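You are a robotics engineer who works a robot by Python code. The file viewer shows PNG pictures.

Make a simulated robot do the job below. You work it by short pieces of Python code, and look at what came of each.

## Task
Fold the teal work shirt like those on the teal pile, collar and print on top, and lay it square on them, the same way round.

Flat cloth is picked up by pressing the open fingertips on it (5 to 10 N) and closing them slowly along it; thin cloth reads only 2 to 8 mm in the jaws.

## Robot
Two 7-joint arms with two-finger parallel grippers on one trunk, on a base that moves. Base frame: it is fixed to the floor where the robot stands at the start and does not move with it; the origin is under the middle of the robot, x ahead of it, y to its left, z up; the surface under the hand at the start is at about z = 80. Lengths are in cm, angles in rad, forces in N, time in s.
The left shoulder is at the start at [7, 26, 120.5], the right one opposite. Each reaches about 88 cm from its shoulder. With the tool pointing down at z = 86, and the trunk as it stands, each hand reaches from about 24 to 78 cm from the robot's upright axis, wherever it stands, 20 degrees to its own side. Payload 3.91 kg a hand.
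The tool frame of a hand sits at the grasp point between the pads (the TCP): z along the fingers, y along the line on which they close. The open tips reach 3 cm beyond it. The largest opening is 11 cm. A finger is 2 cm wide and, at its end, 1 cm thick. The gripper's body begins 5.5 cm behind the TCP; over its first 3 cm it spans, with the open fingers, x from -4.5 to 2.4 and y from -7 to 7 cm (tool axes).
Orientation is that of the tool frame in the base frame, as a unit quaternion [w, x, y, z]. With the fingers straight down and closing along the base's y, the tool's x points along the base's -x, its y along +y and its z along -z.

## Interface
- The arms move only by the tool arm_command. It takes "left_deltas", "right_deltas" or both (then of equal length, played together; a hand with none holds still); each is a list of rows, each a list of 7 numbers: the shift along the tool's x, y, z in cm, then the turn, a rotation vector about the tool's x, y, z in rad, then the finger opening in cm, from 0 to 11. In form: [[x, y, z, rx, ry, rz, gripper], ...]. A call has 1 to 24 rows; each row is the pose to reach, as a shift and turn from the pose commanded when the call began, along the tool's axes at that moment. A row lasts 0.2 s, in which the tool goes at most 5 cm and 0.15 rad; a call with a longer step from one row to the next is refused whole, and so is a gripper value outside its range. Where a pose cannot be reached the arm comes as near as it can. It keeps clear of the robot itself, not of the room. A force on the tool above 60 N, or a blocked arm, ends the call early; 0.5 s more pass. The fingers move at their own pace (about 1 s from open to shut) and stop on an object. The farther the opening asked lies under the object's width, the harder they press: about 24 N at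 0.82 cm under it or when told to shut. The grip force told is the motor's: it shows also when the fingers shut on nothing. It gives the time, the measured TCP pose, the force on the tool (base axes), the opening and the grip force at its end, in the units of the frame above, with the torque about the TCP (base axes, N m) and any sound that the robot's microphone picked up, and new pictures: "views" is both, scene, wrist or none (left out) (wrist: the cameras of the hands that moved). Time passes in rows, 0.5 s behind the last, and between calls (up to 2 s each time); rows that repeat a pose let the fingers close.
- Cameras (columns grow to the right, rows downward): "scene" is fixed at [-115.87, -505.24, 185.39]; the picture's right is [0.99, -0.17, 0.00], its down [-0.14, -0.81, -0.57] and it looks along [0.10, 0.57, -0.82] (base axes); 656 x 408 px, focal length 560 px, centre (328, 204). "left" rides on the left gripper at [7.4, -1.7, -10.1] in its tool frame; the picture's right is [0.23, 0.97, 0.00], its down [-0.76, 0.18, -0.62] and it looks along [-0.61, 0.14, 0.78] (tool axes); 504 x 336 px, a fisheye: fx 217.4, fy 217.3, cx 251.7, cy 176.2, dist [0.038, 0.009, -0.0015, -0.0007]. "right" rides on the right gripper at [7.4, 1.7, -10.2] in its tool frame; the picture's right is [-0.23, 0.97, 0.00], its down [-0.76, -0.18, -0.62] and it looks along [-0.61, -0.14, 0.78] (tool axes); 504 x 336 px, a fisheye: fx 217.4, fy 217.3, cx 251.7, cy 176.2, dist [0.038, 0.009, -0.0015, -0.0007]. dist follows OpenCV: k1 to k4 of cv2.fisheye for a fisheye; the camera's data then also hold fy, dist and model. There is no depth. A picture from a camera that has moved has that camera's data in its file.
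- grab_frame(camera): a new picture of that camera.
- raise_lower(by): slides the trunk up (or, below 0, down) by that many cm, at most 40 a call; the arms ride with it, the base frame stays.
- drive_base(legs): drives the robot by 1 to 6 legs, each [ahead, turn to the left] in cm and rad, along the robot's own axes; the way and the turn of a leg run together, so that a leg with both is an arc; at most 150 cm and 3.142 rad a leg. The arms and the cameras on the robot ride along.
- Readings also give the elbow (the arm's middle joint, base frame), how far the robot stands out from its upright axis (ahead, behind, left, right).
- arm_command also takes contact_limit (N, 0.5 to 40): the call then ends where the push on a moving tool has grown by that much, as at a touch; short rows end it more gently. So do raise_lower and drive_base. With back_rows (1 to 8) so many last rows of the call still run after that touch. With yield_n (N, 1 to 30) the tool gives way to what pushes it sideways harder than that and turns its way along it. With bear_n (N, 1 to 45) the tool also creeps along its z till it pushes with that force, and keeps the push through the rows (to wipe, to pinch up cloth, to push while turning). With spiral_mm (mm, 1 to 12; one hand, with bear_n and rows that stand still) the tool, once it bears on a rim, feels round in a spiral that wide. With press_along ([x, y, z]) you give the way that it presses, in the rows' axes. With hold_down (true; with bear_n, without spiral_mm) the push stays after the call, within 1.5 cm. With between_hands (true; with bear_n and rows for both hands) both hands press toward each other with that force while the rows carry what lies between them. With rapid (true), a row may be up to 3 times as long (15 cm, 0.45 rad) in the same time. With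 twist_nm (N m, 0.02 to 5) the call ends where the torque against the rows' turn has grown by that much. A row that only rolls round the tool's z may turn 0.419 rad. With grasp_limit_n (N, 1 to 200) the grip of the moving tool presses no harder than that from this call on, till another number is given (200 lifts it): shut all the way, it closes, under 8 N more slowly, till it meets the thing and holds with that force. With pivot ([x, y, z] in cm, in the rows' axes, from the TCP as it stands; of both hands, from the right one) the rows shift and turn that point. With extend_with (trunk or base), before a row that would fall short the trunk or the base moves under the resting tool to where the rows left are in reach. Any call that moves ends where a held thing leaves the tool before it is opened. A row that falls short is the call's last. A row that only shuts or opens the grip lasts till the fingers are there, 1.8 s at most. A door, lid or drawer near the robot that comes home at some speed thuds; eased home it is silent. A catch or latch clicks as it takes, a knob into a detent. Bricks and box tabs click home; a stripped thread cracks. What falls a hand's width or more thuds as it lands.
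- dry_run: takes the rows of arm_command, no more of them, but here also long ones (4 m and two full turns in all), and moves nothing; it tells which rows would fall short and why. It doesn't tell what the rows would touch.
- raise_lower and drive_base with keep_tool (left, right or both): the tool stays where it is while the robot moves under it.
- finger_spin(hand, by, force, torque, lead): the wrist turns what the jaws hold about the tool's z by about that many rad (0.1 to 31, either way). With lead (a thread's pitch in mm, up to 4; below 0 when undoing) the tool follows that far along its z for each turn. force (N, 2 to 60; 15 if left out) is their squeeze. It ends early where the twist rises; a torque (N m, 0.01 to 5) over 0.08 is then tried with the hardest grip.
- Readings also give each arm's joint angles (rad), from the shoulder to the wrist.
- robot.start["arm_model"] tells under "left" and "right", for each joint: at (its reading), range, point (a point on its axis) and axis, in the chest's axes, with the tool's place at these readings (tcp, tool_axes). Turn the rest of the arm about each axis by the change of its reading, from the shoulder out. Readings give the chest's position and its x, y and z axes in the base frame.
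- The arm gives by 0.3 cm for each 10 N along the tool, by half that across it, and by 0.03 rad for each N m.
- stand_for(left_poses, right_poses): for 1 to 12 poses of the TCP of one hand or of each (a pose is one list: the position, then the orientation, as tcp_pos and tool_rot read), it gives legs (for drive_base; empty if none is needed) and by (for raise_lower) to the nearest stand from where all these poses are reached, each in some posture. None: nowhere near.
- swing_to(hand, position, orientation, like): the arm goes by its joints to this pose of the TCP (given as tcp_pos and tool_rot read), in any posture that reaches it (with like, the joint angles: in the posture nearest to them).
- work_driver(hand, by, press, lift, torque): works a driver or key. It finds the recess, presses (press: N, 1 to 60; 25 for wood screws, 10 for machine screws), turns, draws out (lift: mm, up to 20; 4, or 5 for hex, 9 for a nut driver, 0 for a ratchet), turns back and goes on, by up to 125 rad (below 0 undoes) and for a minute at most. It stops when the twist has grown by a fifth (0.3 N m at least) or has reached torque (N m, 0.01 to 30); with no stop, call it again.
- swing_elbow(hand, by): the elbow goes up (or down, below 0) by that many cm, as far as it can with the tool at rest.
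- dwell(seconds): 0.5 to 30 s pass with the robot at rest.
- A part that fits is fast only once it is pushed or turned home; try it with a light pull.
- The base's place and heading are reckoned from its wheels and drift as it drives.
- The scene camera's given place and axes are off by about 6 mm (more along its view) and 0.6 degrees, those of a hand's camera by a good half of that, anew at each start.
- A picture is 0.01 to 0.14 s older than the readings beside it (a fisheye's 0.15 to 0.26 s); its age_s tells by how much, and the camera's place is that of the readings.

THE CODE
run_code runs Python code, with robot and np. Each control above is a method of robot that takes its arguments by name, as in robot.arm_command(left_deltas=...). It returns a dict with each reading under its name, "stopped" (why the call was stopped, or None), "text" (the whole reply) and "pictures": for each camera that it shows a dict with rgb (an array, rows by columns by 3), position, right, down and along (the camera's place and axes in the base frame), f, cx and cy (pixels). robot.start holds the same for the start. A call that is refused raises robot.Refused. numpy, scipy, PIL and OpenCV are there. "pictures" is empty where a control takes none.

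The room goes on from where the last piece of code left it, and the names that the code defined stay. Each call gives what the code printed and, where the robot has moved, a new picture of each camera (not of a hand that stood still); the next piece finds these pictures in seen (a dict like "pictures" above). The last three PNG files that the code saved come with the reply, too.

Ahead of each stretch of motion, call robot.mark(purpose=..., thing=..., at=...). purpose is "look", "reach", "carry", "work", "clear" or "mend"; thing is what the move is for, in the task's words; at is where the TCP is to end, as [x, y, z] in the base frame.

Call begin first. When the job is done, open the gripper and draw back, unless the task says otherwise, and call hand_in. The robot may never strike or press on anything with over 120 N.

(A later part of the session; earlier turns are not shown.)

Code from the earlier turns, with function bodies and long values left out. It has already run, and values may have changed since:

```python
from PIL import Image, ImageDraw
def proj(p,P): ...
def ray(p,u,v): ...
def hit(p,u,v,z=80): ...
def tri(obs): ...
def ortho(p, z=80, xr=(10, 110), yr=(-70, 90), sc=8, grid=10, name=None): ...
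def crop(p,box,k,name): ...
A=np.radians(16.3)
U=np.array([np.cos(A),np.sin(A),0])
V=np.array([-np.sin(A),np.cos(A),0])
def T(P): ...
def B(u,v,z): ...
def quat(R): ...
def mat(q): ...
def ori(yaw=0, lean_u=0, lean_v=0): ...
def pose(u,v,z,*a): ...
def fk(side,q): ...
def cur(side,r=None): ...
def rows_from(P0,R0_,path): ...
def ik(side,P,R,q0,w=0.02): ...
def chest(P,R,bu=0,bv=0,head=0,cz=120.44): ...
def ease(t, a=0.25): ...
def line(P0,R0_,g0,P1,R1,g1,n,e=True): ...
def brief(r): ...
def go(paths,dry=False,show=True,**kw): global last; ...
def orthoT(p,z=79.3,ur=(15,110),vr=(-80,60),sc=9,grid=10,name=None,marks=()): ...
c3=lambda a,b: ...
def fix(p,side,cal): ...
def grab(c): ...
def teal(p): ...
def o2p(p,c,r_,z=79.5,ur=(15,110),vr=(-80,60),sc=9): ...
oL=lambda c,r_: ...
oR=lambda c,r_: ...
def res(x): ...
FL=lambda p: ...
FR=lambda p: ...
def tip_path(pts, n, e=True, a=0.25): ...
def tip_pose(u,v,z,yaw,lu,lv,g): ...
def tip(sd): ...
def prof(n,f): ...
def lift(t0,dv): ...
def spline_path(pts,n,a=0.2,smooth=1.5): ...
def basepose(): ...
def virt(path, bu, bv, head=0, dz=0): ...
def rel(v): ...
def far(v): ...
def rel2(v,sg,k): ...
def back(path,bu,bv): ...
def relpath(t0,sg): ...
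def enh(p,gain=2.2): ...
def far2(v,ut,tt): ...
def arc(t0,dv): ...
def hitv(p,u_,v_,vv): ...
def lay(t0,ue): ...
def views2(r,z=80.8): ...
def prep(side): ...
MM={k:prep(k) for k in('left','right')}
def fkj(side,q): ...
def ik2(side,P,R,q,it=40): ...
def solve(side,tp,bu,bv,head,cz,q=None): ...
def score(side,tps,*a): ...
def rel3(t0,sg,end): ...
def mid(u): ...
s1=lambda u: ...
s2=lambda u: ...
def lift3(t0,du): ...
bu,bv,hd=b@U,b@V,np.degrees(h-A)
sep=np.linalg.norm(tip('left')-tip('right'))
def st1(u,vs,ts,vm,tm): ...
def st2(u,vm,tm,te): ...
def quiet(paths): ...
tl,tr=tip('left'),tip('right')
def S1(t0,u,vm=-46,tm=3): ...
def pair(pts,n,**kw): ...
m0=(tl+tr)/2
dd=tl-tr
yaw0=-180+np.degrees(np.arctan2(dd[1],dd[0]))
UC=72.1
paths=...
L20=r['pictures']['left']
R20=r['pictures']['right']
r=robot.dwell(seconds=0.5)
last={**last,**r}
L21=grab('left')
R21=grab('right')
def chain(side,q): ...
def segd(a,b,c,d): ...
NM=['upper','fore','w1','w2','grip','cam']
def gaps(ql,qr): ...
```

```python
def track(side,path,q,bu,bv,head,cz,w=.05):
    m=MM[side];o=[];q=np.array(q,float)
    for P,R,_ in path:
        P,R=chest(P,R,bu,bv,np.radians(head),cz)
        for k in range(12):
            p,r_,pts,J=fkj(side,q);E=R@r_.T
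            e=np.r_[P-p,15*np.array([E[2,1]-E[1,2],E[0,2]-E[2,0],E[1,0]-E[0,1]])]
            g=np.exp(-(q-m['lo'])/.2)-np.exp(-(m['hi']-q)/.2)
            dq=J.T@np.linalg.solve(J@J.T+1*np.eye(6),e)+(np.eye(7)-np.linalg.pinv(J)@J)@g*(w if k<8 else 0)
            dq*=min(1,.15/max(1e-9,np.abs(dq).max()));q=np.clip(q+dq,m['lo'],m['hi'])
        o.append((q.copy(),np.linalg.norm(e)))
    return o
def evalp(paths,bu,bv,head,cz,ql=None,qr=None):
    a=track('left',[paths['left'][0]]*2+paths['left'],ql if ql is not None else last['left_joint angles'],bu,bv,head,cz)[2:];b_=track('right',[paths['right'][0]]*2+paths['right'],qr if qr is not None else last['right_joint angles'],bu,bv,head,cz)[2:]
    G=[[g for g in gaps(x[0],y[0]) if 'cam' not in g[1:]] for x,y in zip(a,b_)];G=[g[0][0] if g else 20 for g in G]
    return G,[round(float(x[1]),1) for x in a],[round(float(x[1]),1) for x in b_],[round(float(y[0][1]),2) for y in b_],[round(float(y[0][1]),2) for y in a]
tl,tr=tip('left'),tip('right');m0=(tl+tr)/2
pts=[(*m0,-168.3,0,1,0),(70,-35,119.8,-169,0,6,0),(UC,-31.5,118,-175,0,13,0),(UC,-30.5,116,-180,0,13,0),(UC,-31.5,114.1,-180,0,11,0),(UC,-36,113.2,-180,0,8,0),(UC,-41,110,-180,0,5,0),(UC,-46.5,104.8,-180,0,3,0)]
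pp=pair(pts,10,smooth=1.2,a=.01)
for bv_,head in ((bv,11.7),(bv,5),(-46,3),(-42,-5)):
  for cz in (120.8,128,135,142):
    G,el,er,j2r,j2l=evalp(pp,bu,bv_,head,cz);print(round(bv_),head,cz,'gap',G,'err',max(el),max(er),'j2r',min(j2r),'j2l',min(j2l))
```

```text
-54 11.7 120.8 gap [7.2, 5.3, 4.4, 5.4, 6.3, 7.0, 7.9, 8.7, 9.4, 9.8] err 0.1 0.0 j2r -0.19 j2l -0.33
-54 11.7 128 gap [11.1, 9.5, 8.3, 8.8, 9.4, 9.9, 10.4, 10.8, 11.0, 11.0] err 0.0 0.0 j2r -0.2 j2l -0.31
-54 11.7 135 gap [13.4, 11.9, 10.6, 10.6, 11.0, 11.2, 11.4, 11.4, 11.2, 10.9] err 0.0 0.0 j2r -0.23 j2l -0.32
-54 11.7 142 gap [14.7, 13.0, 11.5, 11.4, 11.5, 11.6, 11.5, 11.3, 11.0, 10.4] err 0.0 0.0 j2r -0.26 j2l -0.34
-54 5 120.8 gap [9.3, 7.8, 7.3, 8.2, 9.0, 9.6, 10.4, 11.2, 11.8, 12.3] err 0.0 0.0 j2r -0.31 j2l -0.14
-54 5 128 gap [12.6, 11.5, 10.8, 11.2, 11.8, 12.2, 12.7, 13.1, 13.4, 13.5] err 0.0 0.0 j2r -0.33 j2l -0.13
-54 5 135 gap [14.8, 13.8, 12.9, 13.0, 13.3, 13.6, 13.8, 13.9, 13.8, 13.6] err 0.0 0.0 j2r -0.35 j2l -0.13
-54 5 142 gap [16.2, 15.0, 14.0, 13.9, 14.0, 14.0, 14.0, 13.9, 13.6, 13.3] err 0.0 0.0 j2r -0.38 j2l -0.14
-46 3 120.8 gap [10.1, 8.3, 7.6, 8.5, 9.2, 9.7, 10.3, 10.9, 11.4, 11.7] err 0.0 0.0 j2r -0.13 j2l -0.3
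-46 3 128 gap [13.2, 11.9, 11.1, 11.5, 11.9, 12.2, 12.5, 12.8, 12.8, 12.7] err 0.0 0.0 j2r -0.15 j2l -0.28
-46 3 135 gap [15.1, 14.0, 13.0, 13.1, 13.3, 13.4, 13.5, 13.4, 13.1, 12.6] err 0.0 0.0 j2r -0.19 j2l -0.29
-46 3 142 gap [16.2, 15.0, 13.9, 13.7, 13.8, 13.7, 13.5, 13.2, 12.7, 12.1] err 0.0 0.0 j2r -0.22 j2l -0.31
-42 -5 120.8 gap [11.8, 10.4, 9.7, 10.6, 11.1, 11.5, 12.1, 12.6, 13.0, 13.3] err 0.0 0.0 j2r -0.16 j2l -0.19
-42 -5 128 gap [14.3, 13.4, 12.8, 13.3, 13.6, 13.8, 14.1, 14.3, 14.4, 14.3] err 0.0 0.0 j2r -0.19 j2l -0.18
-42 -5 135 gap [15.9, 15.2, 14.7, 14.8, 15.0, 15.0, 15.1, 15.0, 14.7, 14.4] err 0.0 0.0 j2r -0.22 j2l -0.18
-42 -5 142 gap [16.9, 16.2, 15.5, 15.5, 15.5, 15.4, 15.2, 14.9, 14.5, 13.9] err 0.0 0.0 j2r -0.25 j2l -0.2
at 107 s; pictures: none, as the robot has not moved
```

```python
def vpair(p,head,dz,bu_=None,bv_=None): return {k:virt(v,bu if bu_ is None else bu_,bv if bv_ is None else bv_,head,dz) for k,v in p.items()}
def P1(ts,vs,vm,tm,n=12):
    return pair([(*m0,-168.3,0,1,0),(70,-35,119.5,-171,0,6,0),(UC,vs-1,118,-176,0,ts,0),(UC,vs,116,-180,0,ts,0),(UC,vs-1,114.1,-180,0,ts-2,0),(UC,-36,113.2,-180,0,(ts+tm)/2,0),(UC,-41,110,-180,0,tm+2,0),(UC,vm,151.3+vm,-180,0,tm,0)],n,smooth=1.2,a=.01)
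def P2(vm,tm,te):
    return pair([(UC,vm+.01,151.3+vm,-180,0,tm,0),(UC,vm,151.3+vm,-180,0,tm,0)],1,smooth=0,a=.01),pair([(UC,vm,151.3+vm,-180,0,tm,0),(UC,-62,89.7,-180,0,te-2,0),(UC,-66.4,87,-180,0,te,0),(UC,-70,88.5,-180,0,te-8,3),(UC,-71,93,-180,0,te-12,3)],8,smooth=0,a=.01)
def cat(a,b): return {k:a[k]+b[k] for k in a}
for dz in (10,14,18):
    for ts,vs,vm,tm in ((13,-30.5,-46,3),(13,-30.5,-44,3),(8,-31,-46,0)):
        p=P1(ts,vs,vm,tm);print('S1',dz,ts,vs,vm,tm,quiet(vpair(p,hd,dz)),min(evalp(p,bu,bv,hd,120.8+dz)[0]))
    for psi in (-8,-12,-16,-22):
        p=cat(*P2(-46,3,12));print('  S2',dz,psi,quiet(vpair(p,psi,dz)),min(evalp(p,bu,bv,psi,120.8+dz)[0]))
```

```text
S1 10 13 -30.5 -46 3 left  row 4 (row 4: the arm would meet the other arm; short by 1.1 cm and 0.035  9.3
S1 10 13 -30.5 -44 3 ok 9.3
S1 10 8 -31 -46 0 ok 9.7
  S2 10 -8 left  row 6, 7, 8, 9 (row 6: joint 2 at its end (1 is at the shoulder); short by 0.5 cm and 0.0  11.6
  S2 10 -12 left  row 7, 8 (row 7: joint 2 at its end (1 is at the shoulder); short by 2.2 cm and 0.017  12.7
  S2 10 -16 right row 1 (row 1: the arm would meet the robot's body; short by 8.7 cm and 0.105  12.2
  S2 10 -22 right row 1, 2 (row 1: the arm would meet the robot's body; short by 13.5 cm and 0.192  14.7
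S1 14 13 -30.5 -46 3 ok 10.3
S1 14 13 -30.5 -44 3 ok 10.4
S1 14 8 -31 -46 0 ok 10.8
  S2 14 -8 left  row 6, 7, 8, 9 (row 6: joint 2 at its end (1 is at the shoulder); short by 1.5 cm and 0.0  12.7
  S2 14 -12 left  row 7, 8 (row 7: joint 2, 3 at its end (1 is at the shoulder); short by 3.0 cm and 0.017  11.7
  S2 14 -16 left  row 7 (row 7: joint 2, 3 at its end (1 is at the shoulder); short by 0.5 cm and 0.0  | right row 1 (row 1: joint 2, 5 at its end (1 is at the shoulder); short by 4.3 cm and 0.035  11.6
  S2 14 -22 right row 1, 2 (row 1: the arm would meet the robot's body; short by 14.5 cm and 0.175  14.3
S1 18 13 -30.5 -46 3 ok 10.9
S1 18 13 -30.5 -44 3 ok 11.0
S1 18 8 -31 -46 0 ok 11.5
  S2 18 -8 left  row 6, 7, 8, 9 (row 6: joint 2, 3 at its end (1 is at the shoulder); short by 2.4 cm and 0.017  12.5
  S2 18 -12 left  row 7, 8, 9 (row 7: joint 2, 3 at its end (1 is at the shoulder); short by 4.3 cm and 0.035  11.3
  S2 18 -16 left  row 7, 8 (row 7: joint 2, 3 at its end (1 is at the shoulder); short by 2.0 cm and 0.017  | right row 1 (row 1: joint 2, 5 at its end (1 is at the shoulder); short by 5.8 cm and 0.052  10.9
  S2 18 -22 right row 1, 2 (row 1: the arm would meet the robot's body; short by 17.4 cm and 0.192  13.2
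at 107 s; pictures: scene
```

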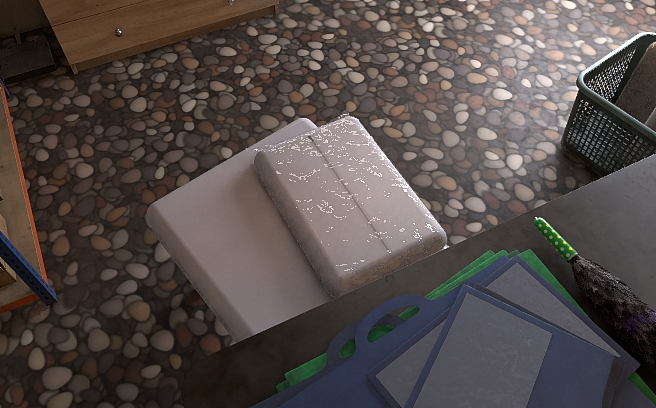

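```python
def seg(pts,n): 
    a=pair([tuple(np.array(pts[0])+[0,.01,0,0,0,0,0]),pts[0]],1,smooth=0,a=.01);return cat(a,pair(pts,n,smooth=0,a=.01))
for dz in (15,):
    for psi in (-6,-9,-12):
      for vb,tb in ((-58,10),(-58,14),(-60,12)):
        p=seg([(UC,-45.5,105.8,-180,0,2,0),(UC,vb,151.5+vb,-180,0,tb,0)],5);print('S2',dz,psi,vb,tb,quiet(vpair(p,psi,dz)),min(evalp(p,bu,bv,psi,120.8+dz)[0]))
for dz in (15,5):
    for psi in (-24,-29,-34):
      for te in (15,22):
        p=seg([(UC,-58,93.5,-180,0,13,0),(UC,-66.4,87,-180,0,te,0),(UC,-70,88.5,-180,0,te-7,3),(UC,-71,93,-180,0,te-12,3)],7);print('S3',dz,psi,te,quiet(vpair(p,psi,dz)),min(evalp(p,bu,bv,psi,120.8+dz)[0]))
```

```text
S2 15 -6 -58 10 ok 12.3
S2 15 -6 -58 14 ok 11.1
S2 15 -6 -60 12 left  row 6 (row 6: joint 2 at its end (1 is at the shoulder); short by 1.3 cm and 0.017  12.6
S2 15 -9 -58 10 ok 13.5
S2 15 -9 -58 14 ok 12.6
S2 15 -9 -60 12 ok 12.0
S2 15 -12 -58 10 ok 14.5
S2 15 -12 -58 14 ok 13.7
S2 15 -12 -60 12 ok 13.3
S3 15 -24 15 ok 14.4
S3 15 -24 22 left  row 5, 6 (row 5: joint 3 at its end (1 is at the shoulder); short by 1.5 cm and 0.017  10.5
S3 15 -29 15 ok 16.1
S3 15 -29 22 ok 14.5
S3 15 -34 15 ok 17.2
S3 15 -34 22 ok 16.2
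S3 5 -24 15 ok 15.2
S3 5 -24 22 ok 13.8
S3 5 -29 15 ok 16.4
S3 5 -29 22 ok 15.4
S3 5 -34 15 ok 17.3
S3 5 -34 22 ok 16.5
at 107 s; pictures: scene
```

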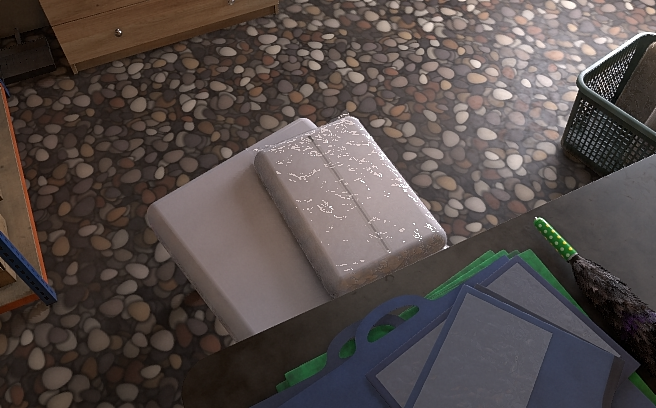

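```python
robot.mark(purpose='mend',thing='raise the trunk so that the arms clear each other over the teal pile',at=[float(x) for x in cur('left')[0]])
r=robot.raise_lower(by=16,keep_tool='both');last={**last,**r};brief(r);print(r.get('cut short'),r['chest position'])
print(gaps(last['left_joint angles'],last['right_joint angles']))
tl,tr=tip('left'),tip('right');m0=(tl+tr)/2;dd=tl-tr;yaw0=-180+np.degrees(np.arctan2(dd[1],dd[0]));print(m0,yaw0,np.linalg.norm(dd))
ts,vs,vm,tm=10,-30.6,-45,2
paths=pair([(*m0,yaw0,0,1,0),(70,-34,119.3,-173,0,4,0),(UC,vs-.7,117.8,-178,0,ts-1,0),(UC,vs,116,-180,0,ts,0),(UC,vs-1,114.1,-180,0,ts-2,0),(UC,-36,113.2,-180,0,5,0),(UC,-41,110,-180,0,3,0),(UC,vm,151.3+vm,-180,0,tm,0)],22,smooth=1.2,a=.15)
for k in paths: paths[k]+= [paths[k][-1]]*2
print(quiet(paths),evalp(paths,bu,bv,hd,last['chest position'][2])[0])
```

```text
t 109.8 stopped None
left uvz [ 76.09 -33.87 123.  ] F [ 0.1 -0.3 -0.8] w 0.79 grip 3.6 q [2.15, 0.08, -2.147, 1.545, -1.101, 0.581, -0.154]
right uvz [ 57.58 -37.68 122.84] F [-0.2  0.4 -0.3] w 0.73 grip 19.4 q [2.182, -0.211, -1.773, 1.847, -1.045, 0.457, 0.571]
None [38.05, -45.12, 136.78]
[(11.5, 'grip', 'cam'), (12.0, 'w2', 'cam'), (12.2, 'cam', 'cam'), (14.6, 'w1', 'cam'), (15.0, 'fore', 'w1'), (15.2, 'fore', 'w2'), (16.0, 'fore', 'fore')]
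[ 66.83467175 -35.67549944 119.92154729] -168.37026386871688 18.88901211120781
ok [15.1, 14.7, 14.2, 13.4, 12.6, 11.8, 11.2, 11.0, 11.2, 11.4, 11.6, 11.7, 11.8, 11.8, 11.9, 11.9, 11.8, 11.8, 11.7, 11.6, 11.5, 11.5, 11.5, 11.5]
at 110 s; pictures: scene
```

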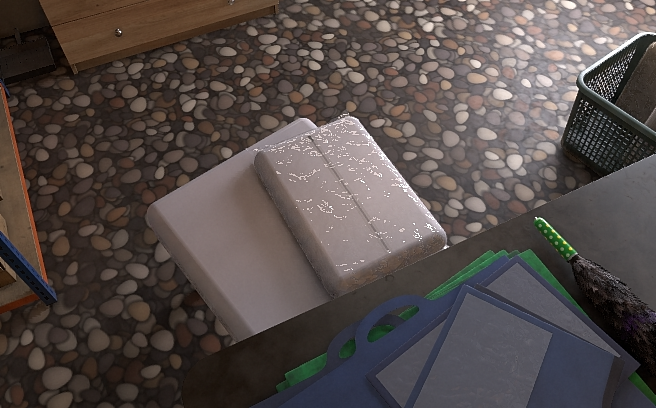

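```python
robot.mark(purpose='carry',thing='teal work shirt: lay it on the teal pile',at=[float(x) for x in B(81.5,-67.5,89.7)])
r=go(paths,views='wrist');print(tip('left'),tip('right'),gaps(last['left_joint angles'],last['right_joint angles']))
L22=r['pictures']['left'];R22=r['pictures']['right']
crop(enh(L22,1.8),(80,0,440,230),4,'cL.png');crop(enh(R22,1.8),(60,0,420,220),4,'cR.png')
orthoT(FL(enh(L22,1.5)),84.6,ur=(45,95),vr=(-80,-20),sc=16,grid=5,name='oL.png')
```

```text
t 114.6 stopped None
left uvz [ 81.52 -45.07 109.36] F [-0.3  0.2 -0.3] w 0.79 grip 2.5 q [1.801, -0.272, -2.194, 1.035, -1.1, 0.517, -0.421]
right uvz [ 62.7  -45.09 109.42] F [-0.1  0.3 -0.3] w 0.73 grip 19.9 q [1.895, -0.066, -2.009, 1.972, -0.995, 0.106, 0.639]
[ 81.51333615 -44.96715264 106.361787  ] [ 62.69778345 -44.96934526 106.42249853] [(11.1, 'fore', 'fore'), (11.1, 'fore', 'w1'), (11.4, 'grip', 'cam'), (11.9, 'w2', 'cam'), (12.1, 'cam', 'cam'), (14.2, 'fore', 'w2'), (14.5, 'w1', 'cam')]
at 115 s; pictures: scene, right, left, cL.png, cR.png, oL.png
```

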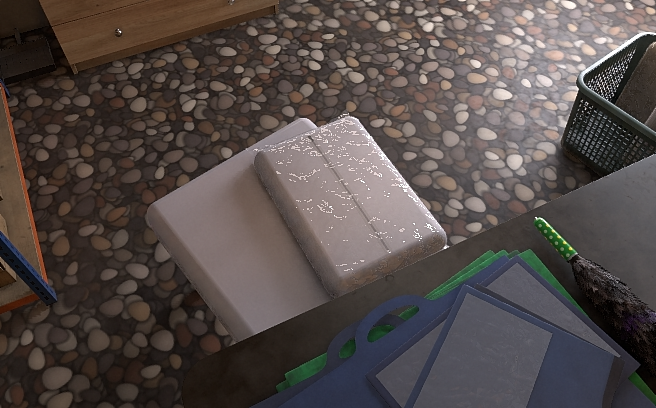

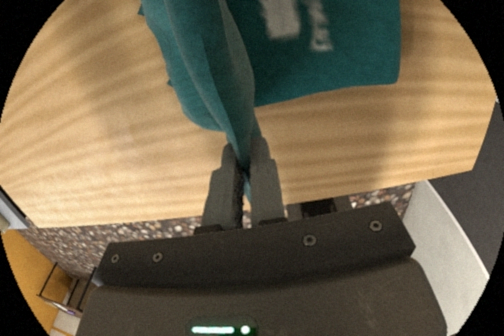

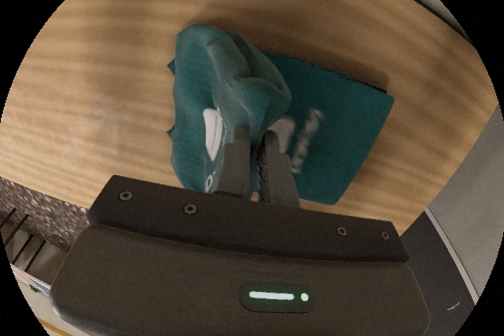

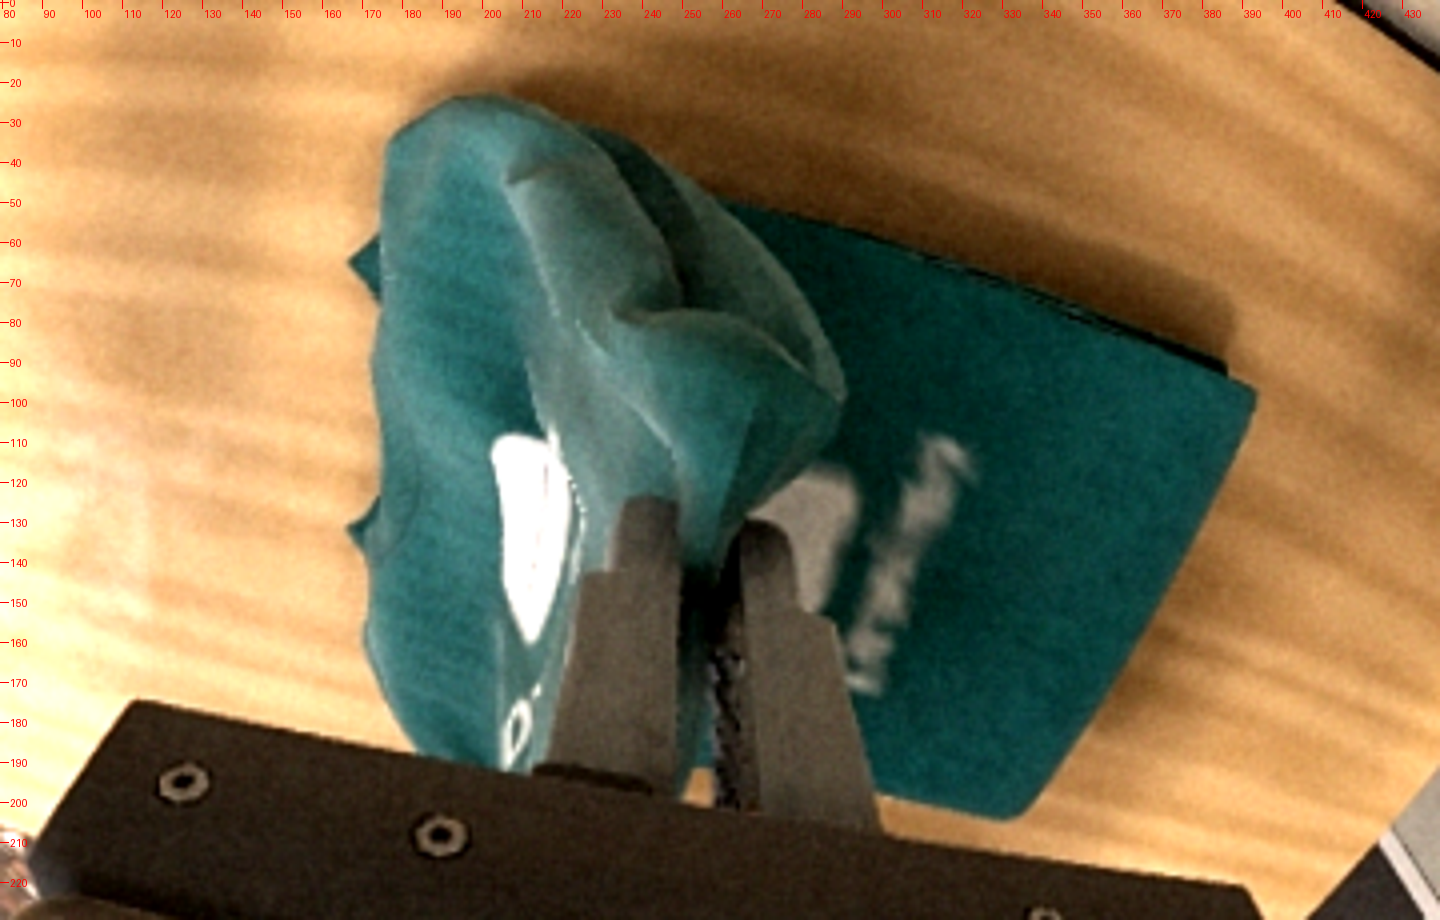

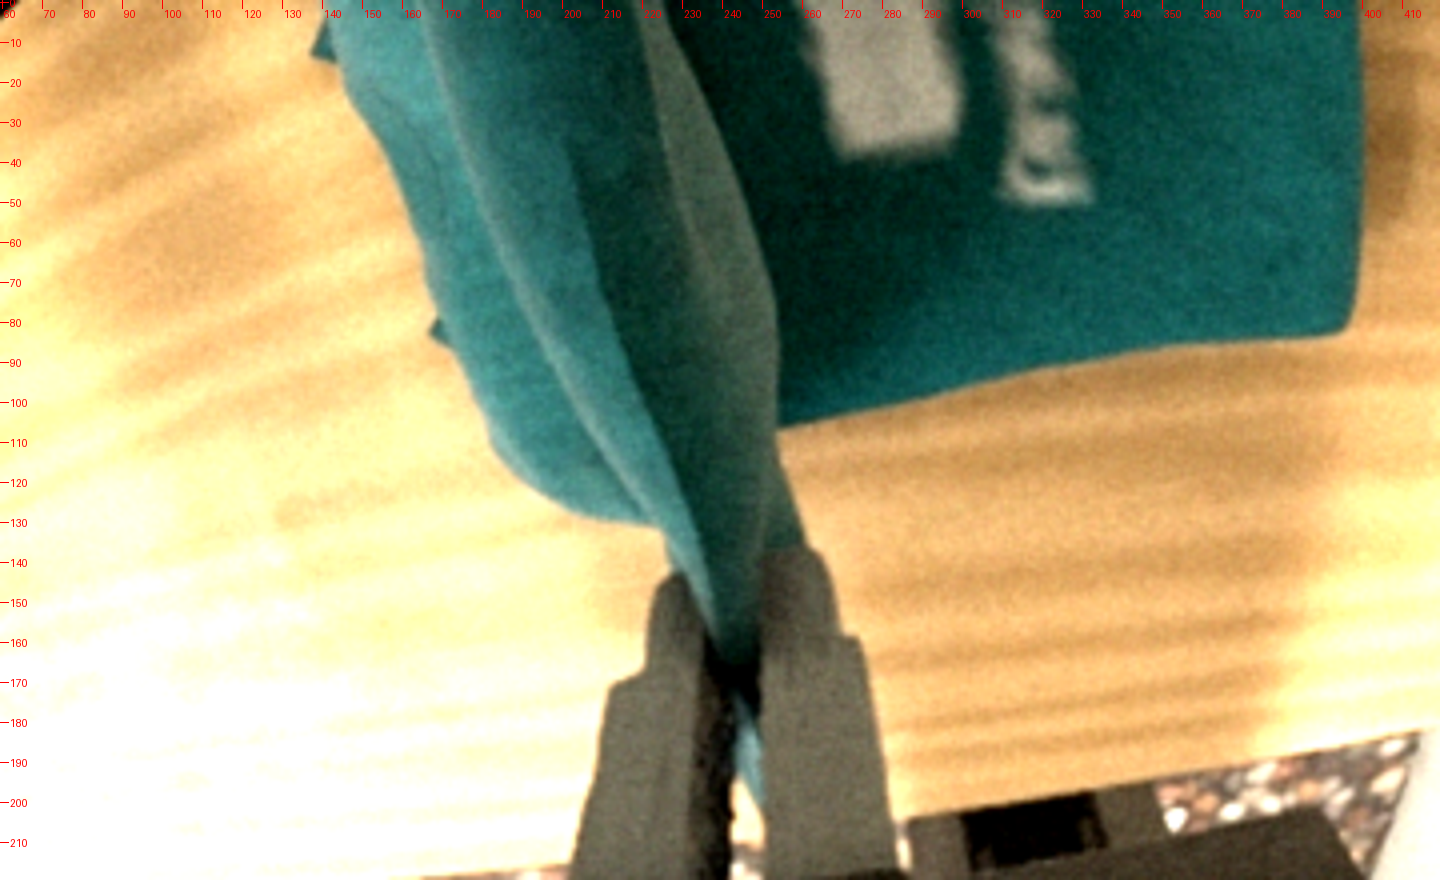

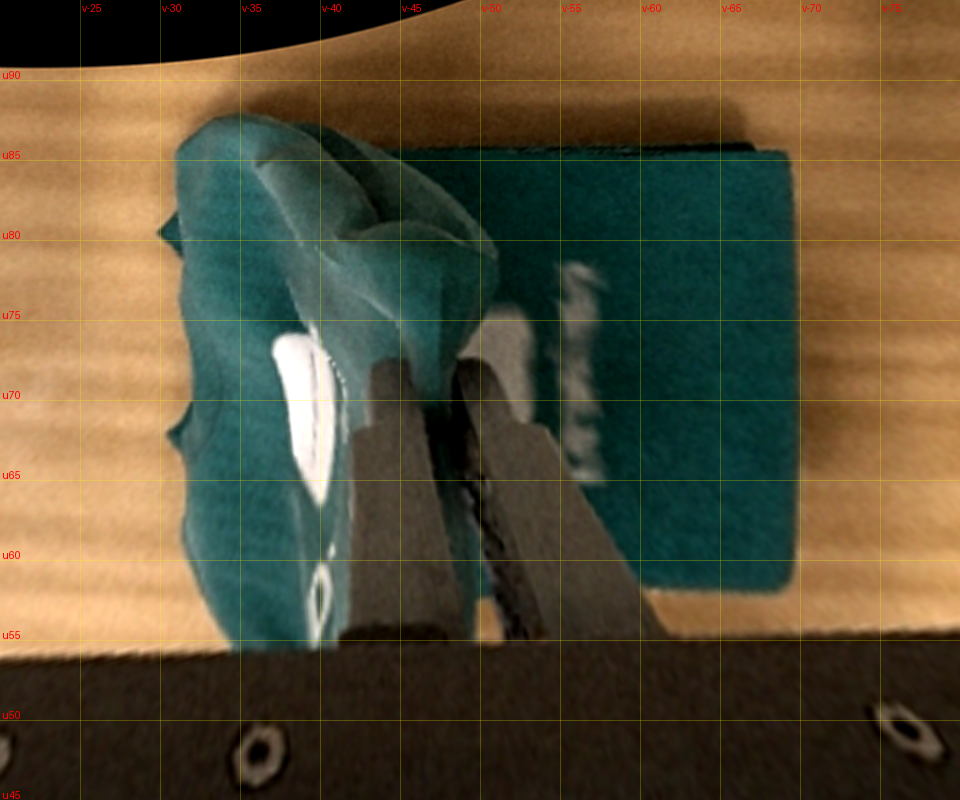

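```python
r=robot.drive_base(legs=[[0,float(np.radians(-21))]],keep_tool='both');last={**last,**r};brief(r);print(r.get('cut short'),T(basepose()[0]),np.degrees(basepose()[1]-A))
tl,tr=tip('left'),tip('right');print(tl,tr);m0=(tl+tr)/2
b,h=basepose();bu,bv,hd=b@U,b@V,np.degrees(h-A)
paths=pair([(*m0,-180,0,2,0),(UC-.1,-52,100.6,-180,0,7,0),(UC-.1,-58.5,94.8,-180,0,13,0)],13,smooth=1.2,a=.25)
for k in paths: paths[k]+= [paths[k][-1]]*2
res_=quiet(paths);G=evalp(paths,bu,bv,hd,last['chest position'][2])[0];print(res_,G)
if res_=='ok' and min(G)>10.8 and not r['stopped']:
    r=go(paths,views='wrist');print(tip('left'),tip('right'))
    L23=r['pictures']['left'];R23=r['pictures']['right']
    crop(enh(L23,1.8),(40,0,400,230),4,'cL.png');crop(enh(R23,1.8),(40,0,400,220),4,'cR.png')
    orthoT(FL(enh(L23,1.5)),84.6,ur=(45,95),vr=(-80,-20),sc=16,grid=5,name='oL.png')
```

```text
t 118.4 stopped None
left uvz [ 81.52 -45.26 109.35] F [-0.  -0.4 -0.4] w 0.79 grip 3.2 q [1.833, 0.206, -2.107, 1.522, -1.14, 0.272, -0.183]
right uvz [ 62.72 -45.22 109.42] F [-0.5  0.5 -0.3] w 0.73 grip 19.4 q [1.906, -0.368, -1.977, 1.669, -0.981, 0.248, 0.396]
leg 1 [ 23.7 -54.1   0. ] -5.356506113001277
[ 81.52685184 -45.15754835 106.35175947] [ 62.72197255 -45.11809845 106.42175899]
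ok [16.8, 16.7, 16.4, 16.0, 15.6, 15.1, 14.5, 13.9, 13.2, 12.3, 11.4, 11.0, 11.4, 11.4, 11.4]
t 122.0 stopped None
left uvz [ 81.3  -59.09  97.74] F [ 0.4  0.3 -0.2] w 0.79 grip 2.8 q [1.494, -0.407, -2.334, 0.656, -1.255, 0.438, -0.344]
right uvz [ 62.55 -59.2   97.73] F [-0.3  0.5  0.1] w 0.73 grip 19.6 q [1.639, 0.054, -2.21, 1.955, -0.724, -0.19, 0.124]
[ 81.31122861 -58.42693197  94.81513641] [ 62.54353702 -58.52583395  94.80560352]
at 122 s; pictures: scene, right, left, cL.png, cR.png, oL.png
```

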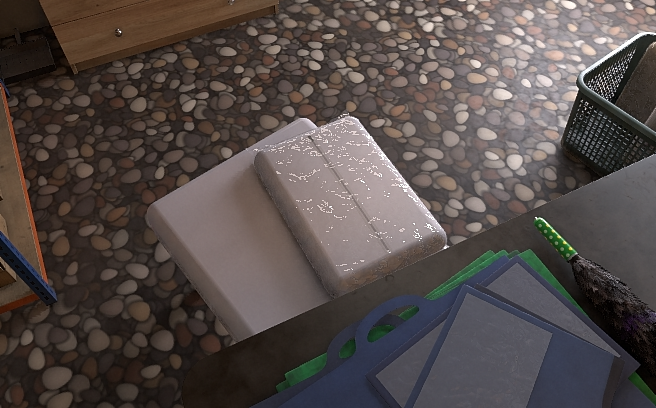

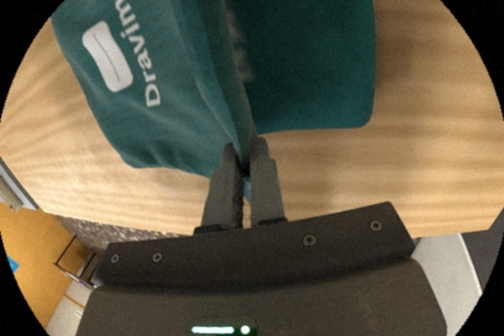

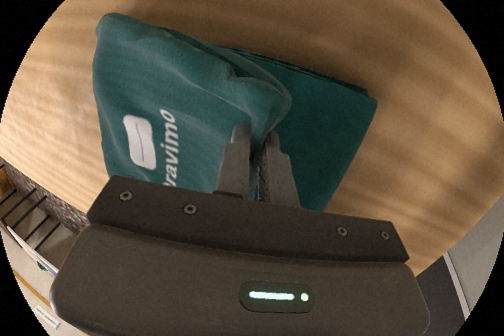

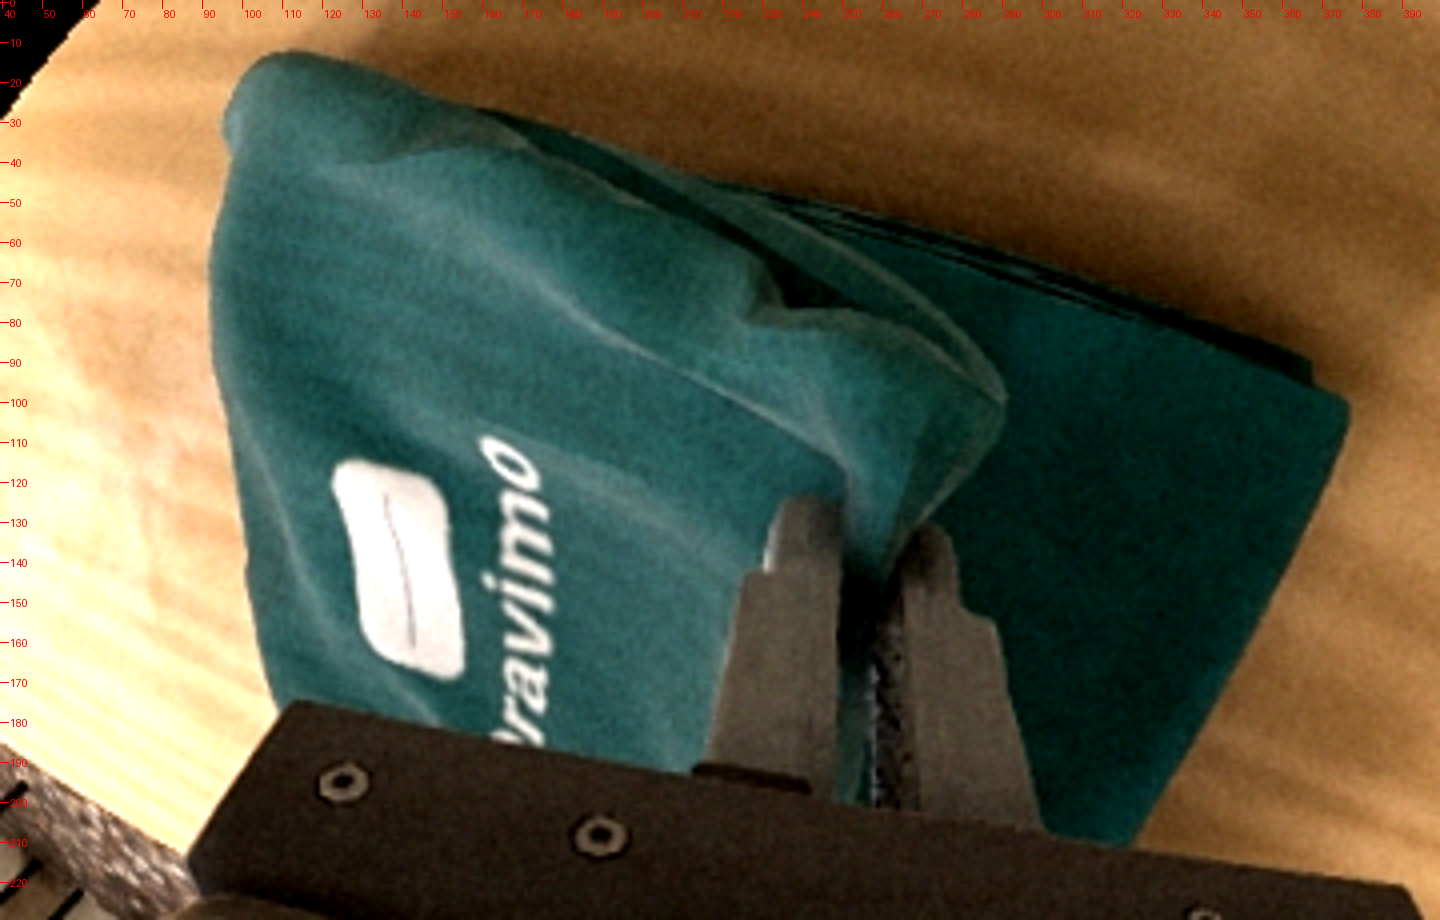

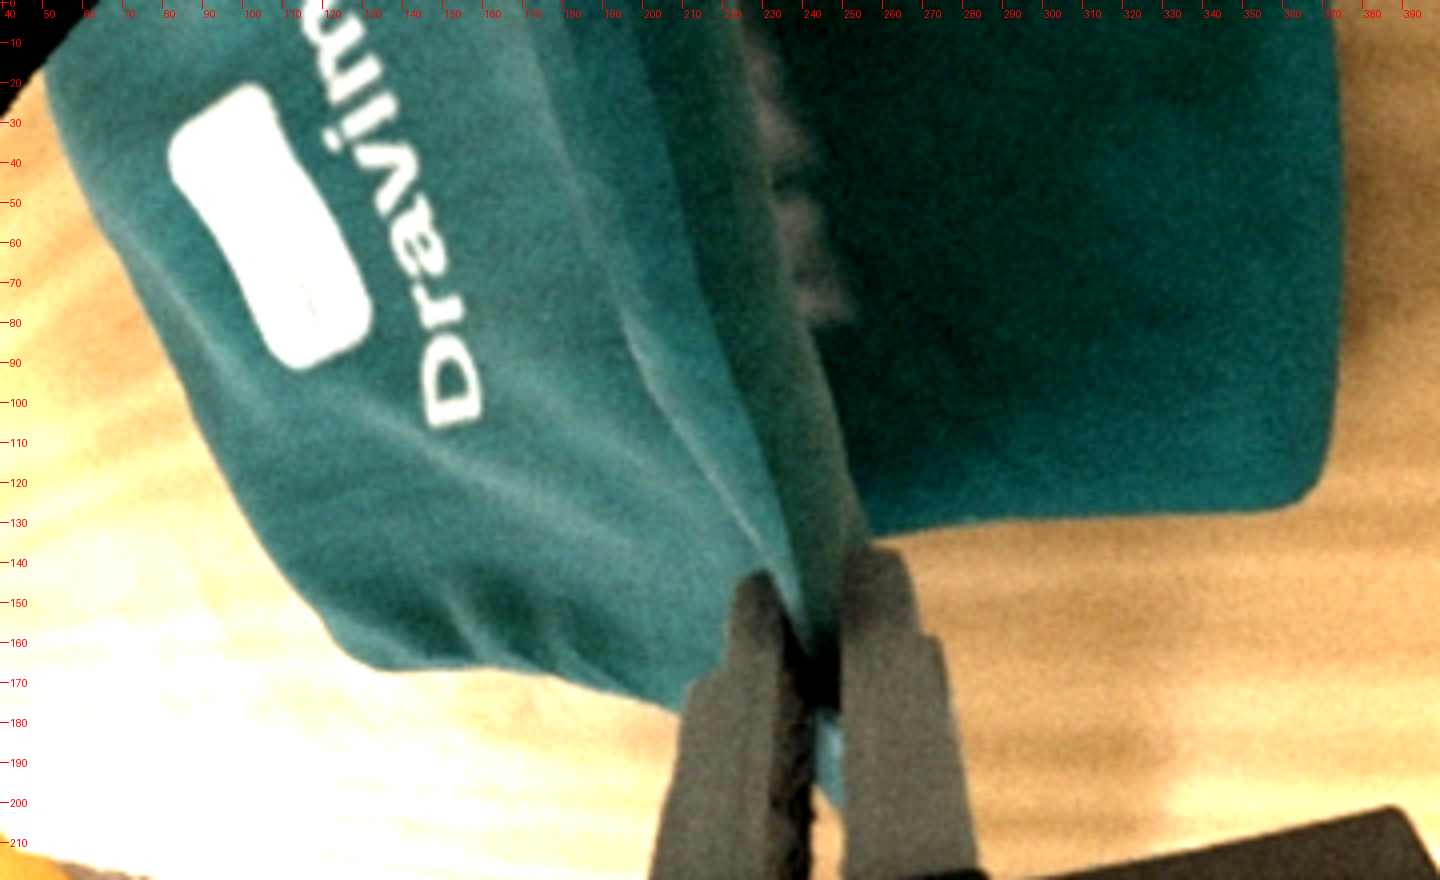

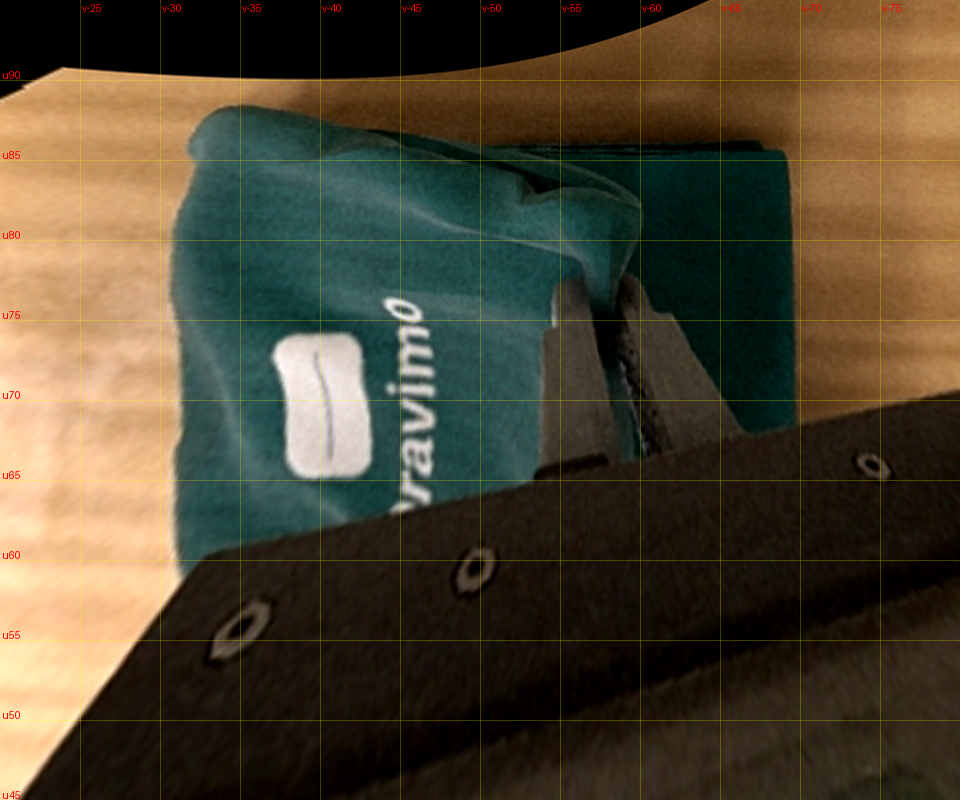

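```python
pL,pR=FL(L23),FR(R23)
for nm,l,r_ in (('logo far top',(123.5,116),(82,34)),('logo near bottom',(154,167),(131,83)),('logo far bottom',(149,122),(103,21)),('logo near top',(132,162),(113,91))):
    X,e=tri([(pL,*l),(pR,*r_)]);print(nm,T(X),e)
r=robot.drive_base(legs=[[0,float(np.radians(-27))]],keep_tool='both');last={**last,**r};brief(r);print([l for l in r['text'].split('\n') if 'short' in l],T(basepose()[0]),np.degrees(basepose()[1]-A))
tl,tr=tip('left'),tip('right');print(tl,tr);m0=(tl+tr)/2
b,h=basepose();bu,bv,hd=b@U,b@V,np.degrees(h-A)
for te in (20,25,30):
  for ve in (-67,-69):
    p=seg([(*m0,-180,0,13,0),(UC-.2,ve,87,-180,0,te,0),(UC-.2,ve-3,88.5,-180,0,te-7,3),(UC-.2,ve-4,93,-180,0,te-14,3)],8);print(te,ve,quiet(p),min(evalp(p,bu,bv,hd,last['chest position'][2])[0]))
```

```text
logo far top [ 76.4 -41.6  89. ] [array([ 1. , -0.3]), array([-1. ,  0.7])]
logo near bottom [ 68.8 -44.9  87.8] [array([-0.9,  0.4]), array([ 1. , -0.8])]
logo far bottom [ 76.3 -45.1  88.6] [array([ 0.1, -0. ]), array([-0.1,  0.1])]
logo near top [ 68.8 -41.5  88.1] [array([ 0.9, -0.3]), array([-0.9,  0.7])]
t 127.1 stopped None
left uvz [ 81.36 -59.09  97.72] F [-0.2 -0.  -0.1] w 0.79 grip 2.9 q [1.573, 0.396, -2.105, 1.538, -1.262, 0.052, 0.131]
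right uvz [ 62.55 -59.13  97.73] F [0.2 0.2 0.1] w 0.73 grip 20.2 q [1.602, -0.414, -2.15, 1.494, -0.761, 0.12, -0.19]
[] [ 23.9 -53.9   0. ] -32.457409822689215
[ 81.34483453 -58.41302077  94.79715214] [ 62.54251271 -58.46243562  94.80564585]
20 -67 ok 15.9
20 -69 ok 14.8
25 -67 ok 14.2
25 -69 left  row 6 (row 6: joint 3 at its end (1 is at the shoulder); short by 0.8 cm and 0.017  11.3
30 -67 left  row 6, 7 (row 6: joint 3 at its end (1 is at the shoulder); short by 1.3 cm and 0.017  10.7
30 -69 left  row 6, 7 (row 6: joint 3 at its end (1 is at the shoulder); short by 2.6 cm and 0.052  10.1
at 127 s; pictures: scene
```

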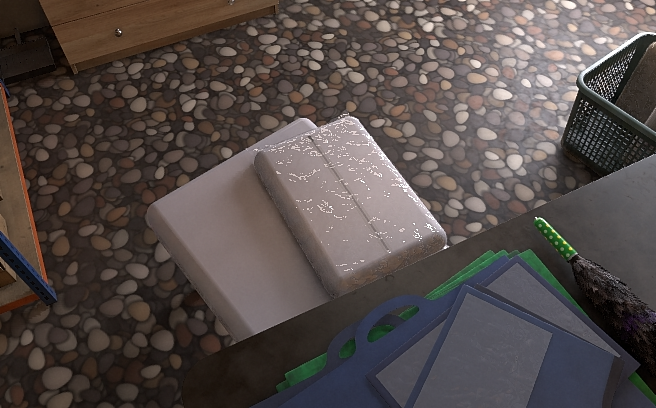

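```python
paths=pair([(*m0,-180,0,13,0),(71.75,-63.5,90.8,-180,0,19,0),(71.7,-67,87.2,-180,0,24,0)],12,smooth=1.2,a=.25)
for k in paths: paths[k]+= [paths[k][-1]]*2
res_=quiet(paths);print(res_)
def views3(r,z=87.5):
    pL=r['pictures']['left'];pR=r['pictures']['right']
    crop(enh(pL,1.8),(0,0,360,240),4,'cL.png');crop(enh(pR,1.8),(0,0,360,230),4,'cR.png')
    a=orthoT(FL(enh(pL,1.5)),z,ur=(50,95),vr=(-75,-25),sc=14,grid=5);b_=orthoT(FR(enh(pR,1.5)),z,ur=(50,95),vr=(-75,-25),sc=14,grid=5)
    Image.fromarray(np.hstack([np.array(x) for x in (a,b_)])).save('cmp.png');return pL,pR
if res_=='ok':
    r=go(paths,views='wrist');print(tip('left'),tip('right'));L24,R24=views3(r)
```

```text
ok
t 130.2 stopped None
left uvz [ 81.05 -68.19  90.02] F [0.  1.1 0.9] w 0.82 grip 3.6 q [1.33, -0.143, -2.363, 0.632, -1.328, 0.377, -0.161]
right uvz [ 62.25 -68.15  89.98] F [-0.4  1.4  2.6] w 0.75 grip 20.1 q [1.365, -0.094, -2.161, 1.431, -0.634, 0.106, -0.59]
[ 81.06449852 -66.98059683  87.27405095] [ 62.25216096 -66.93003569  87.24017106]
at 130 s; pictures: scene, right, left, cL.png, cR.png, cmp.png
```

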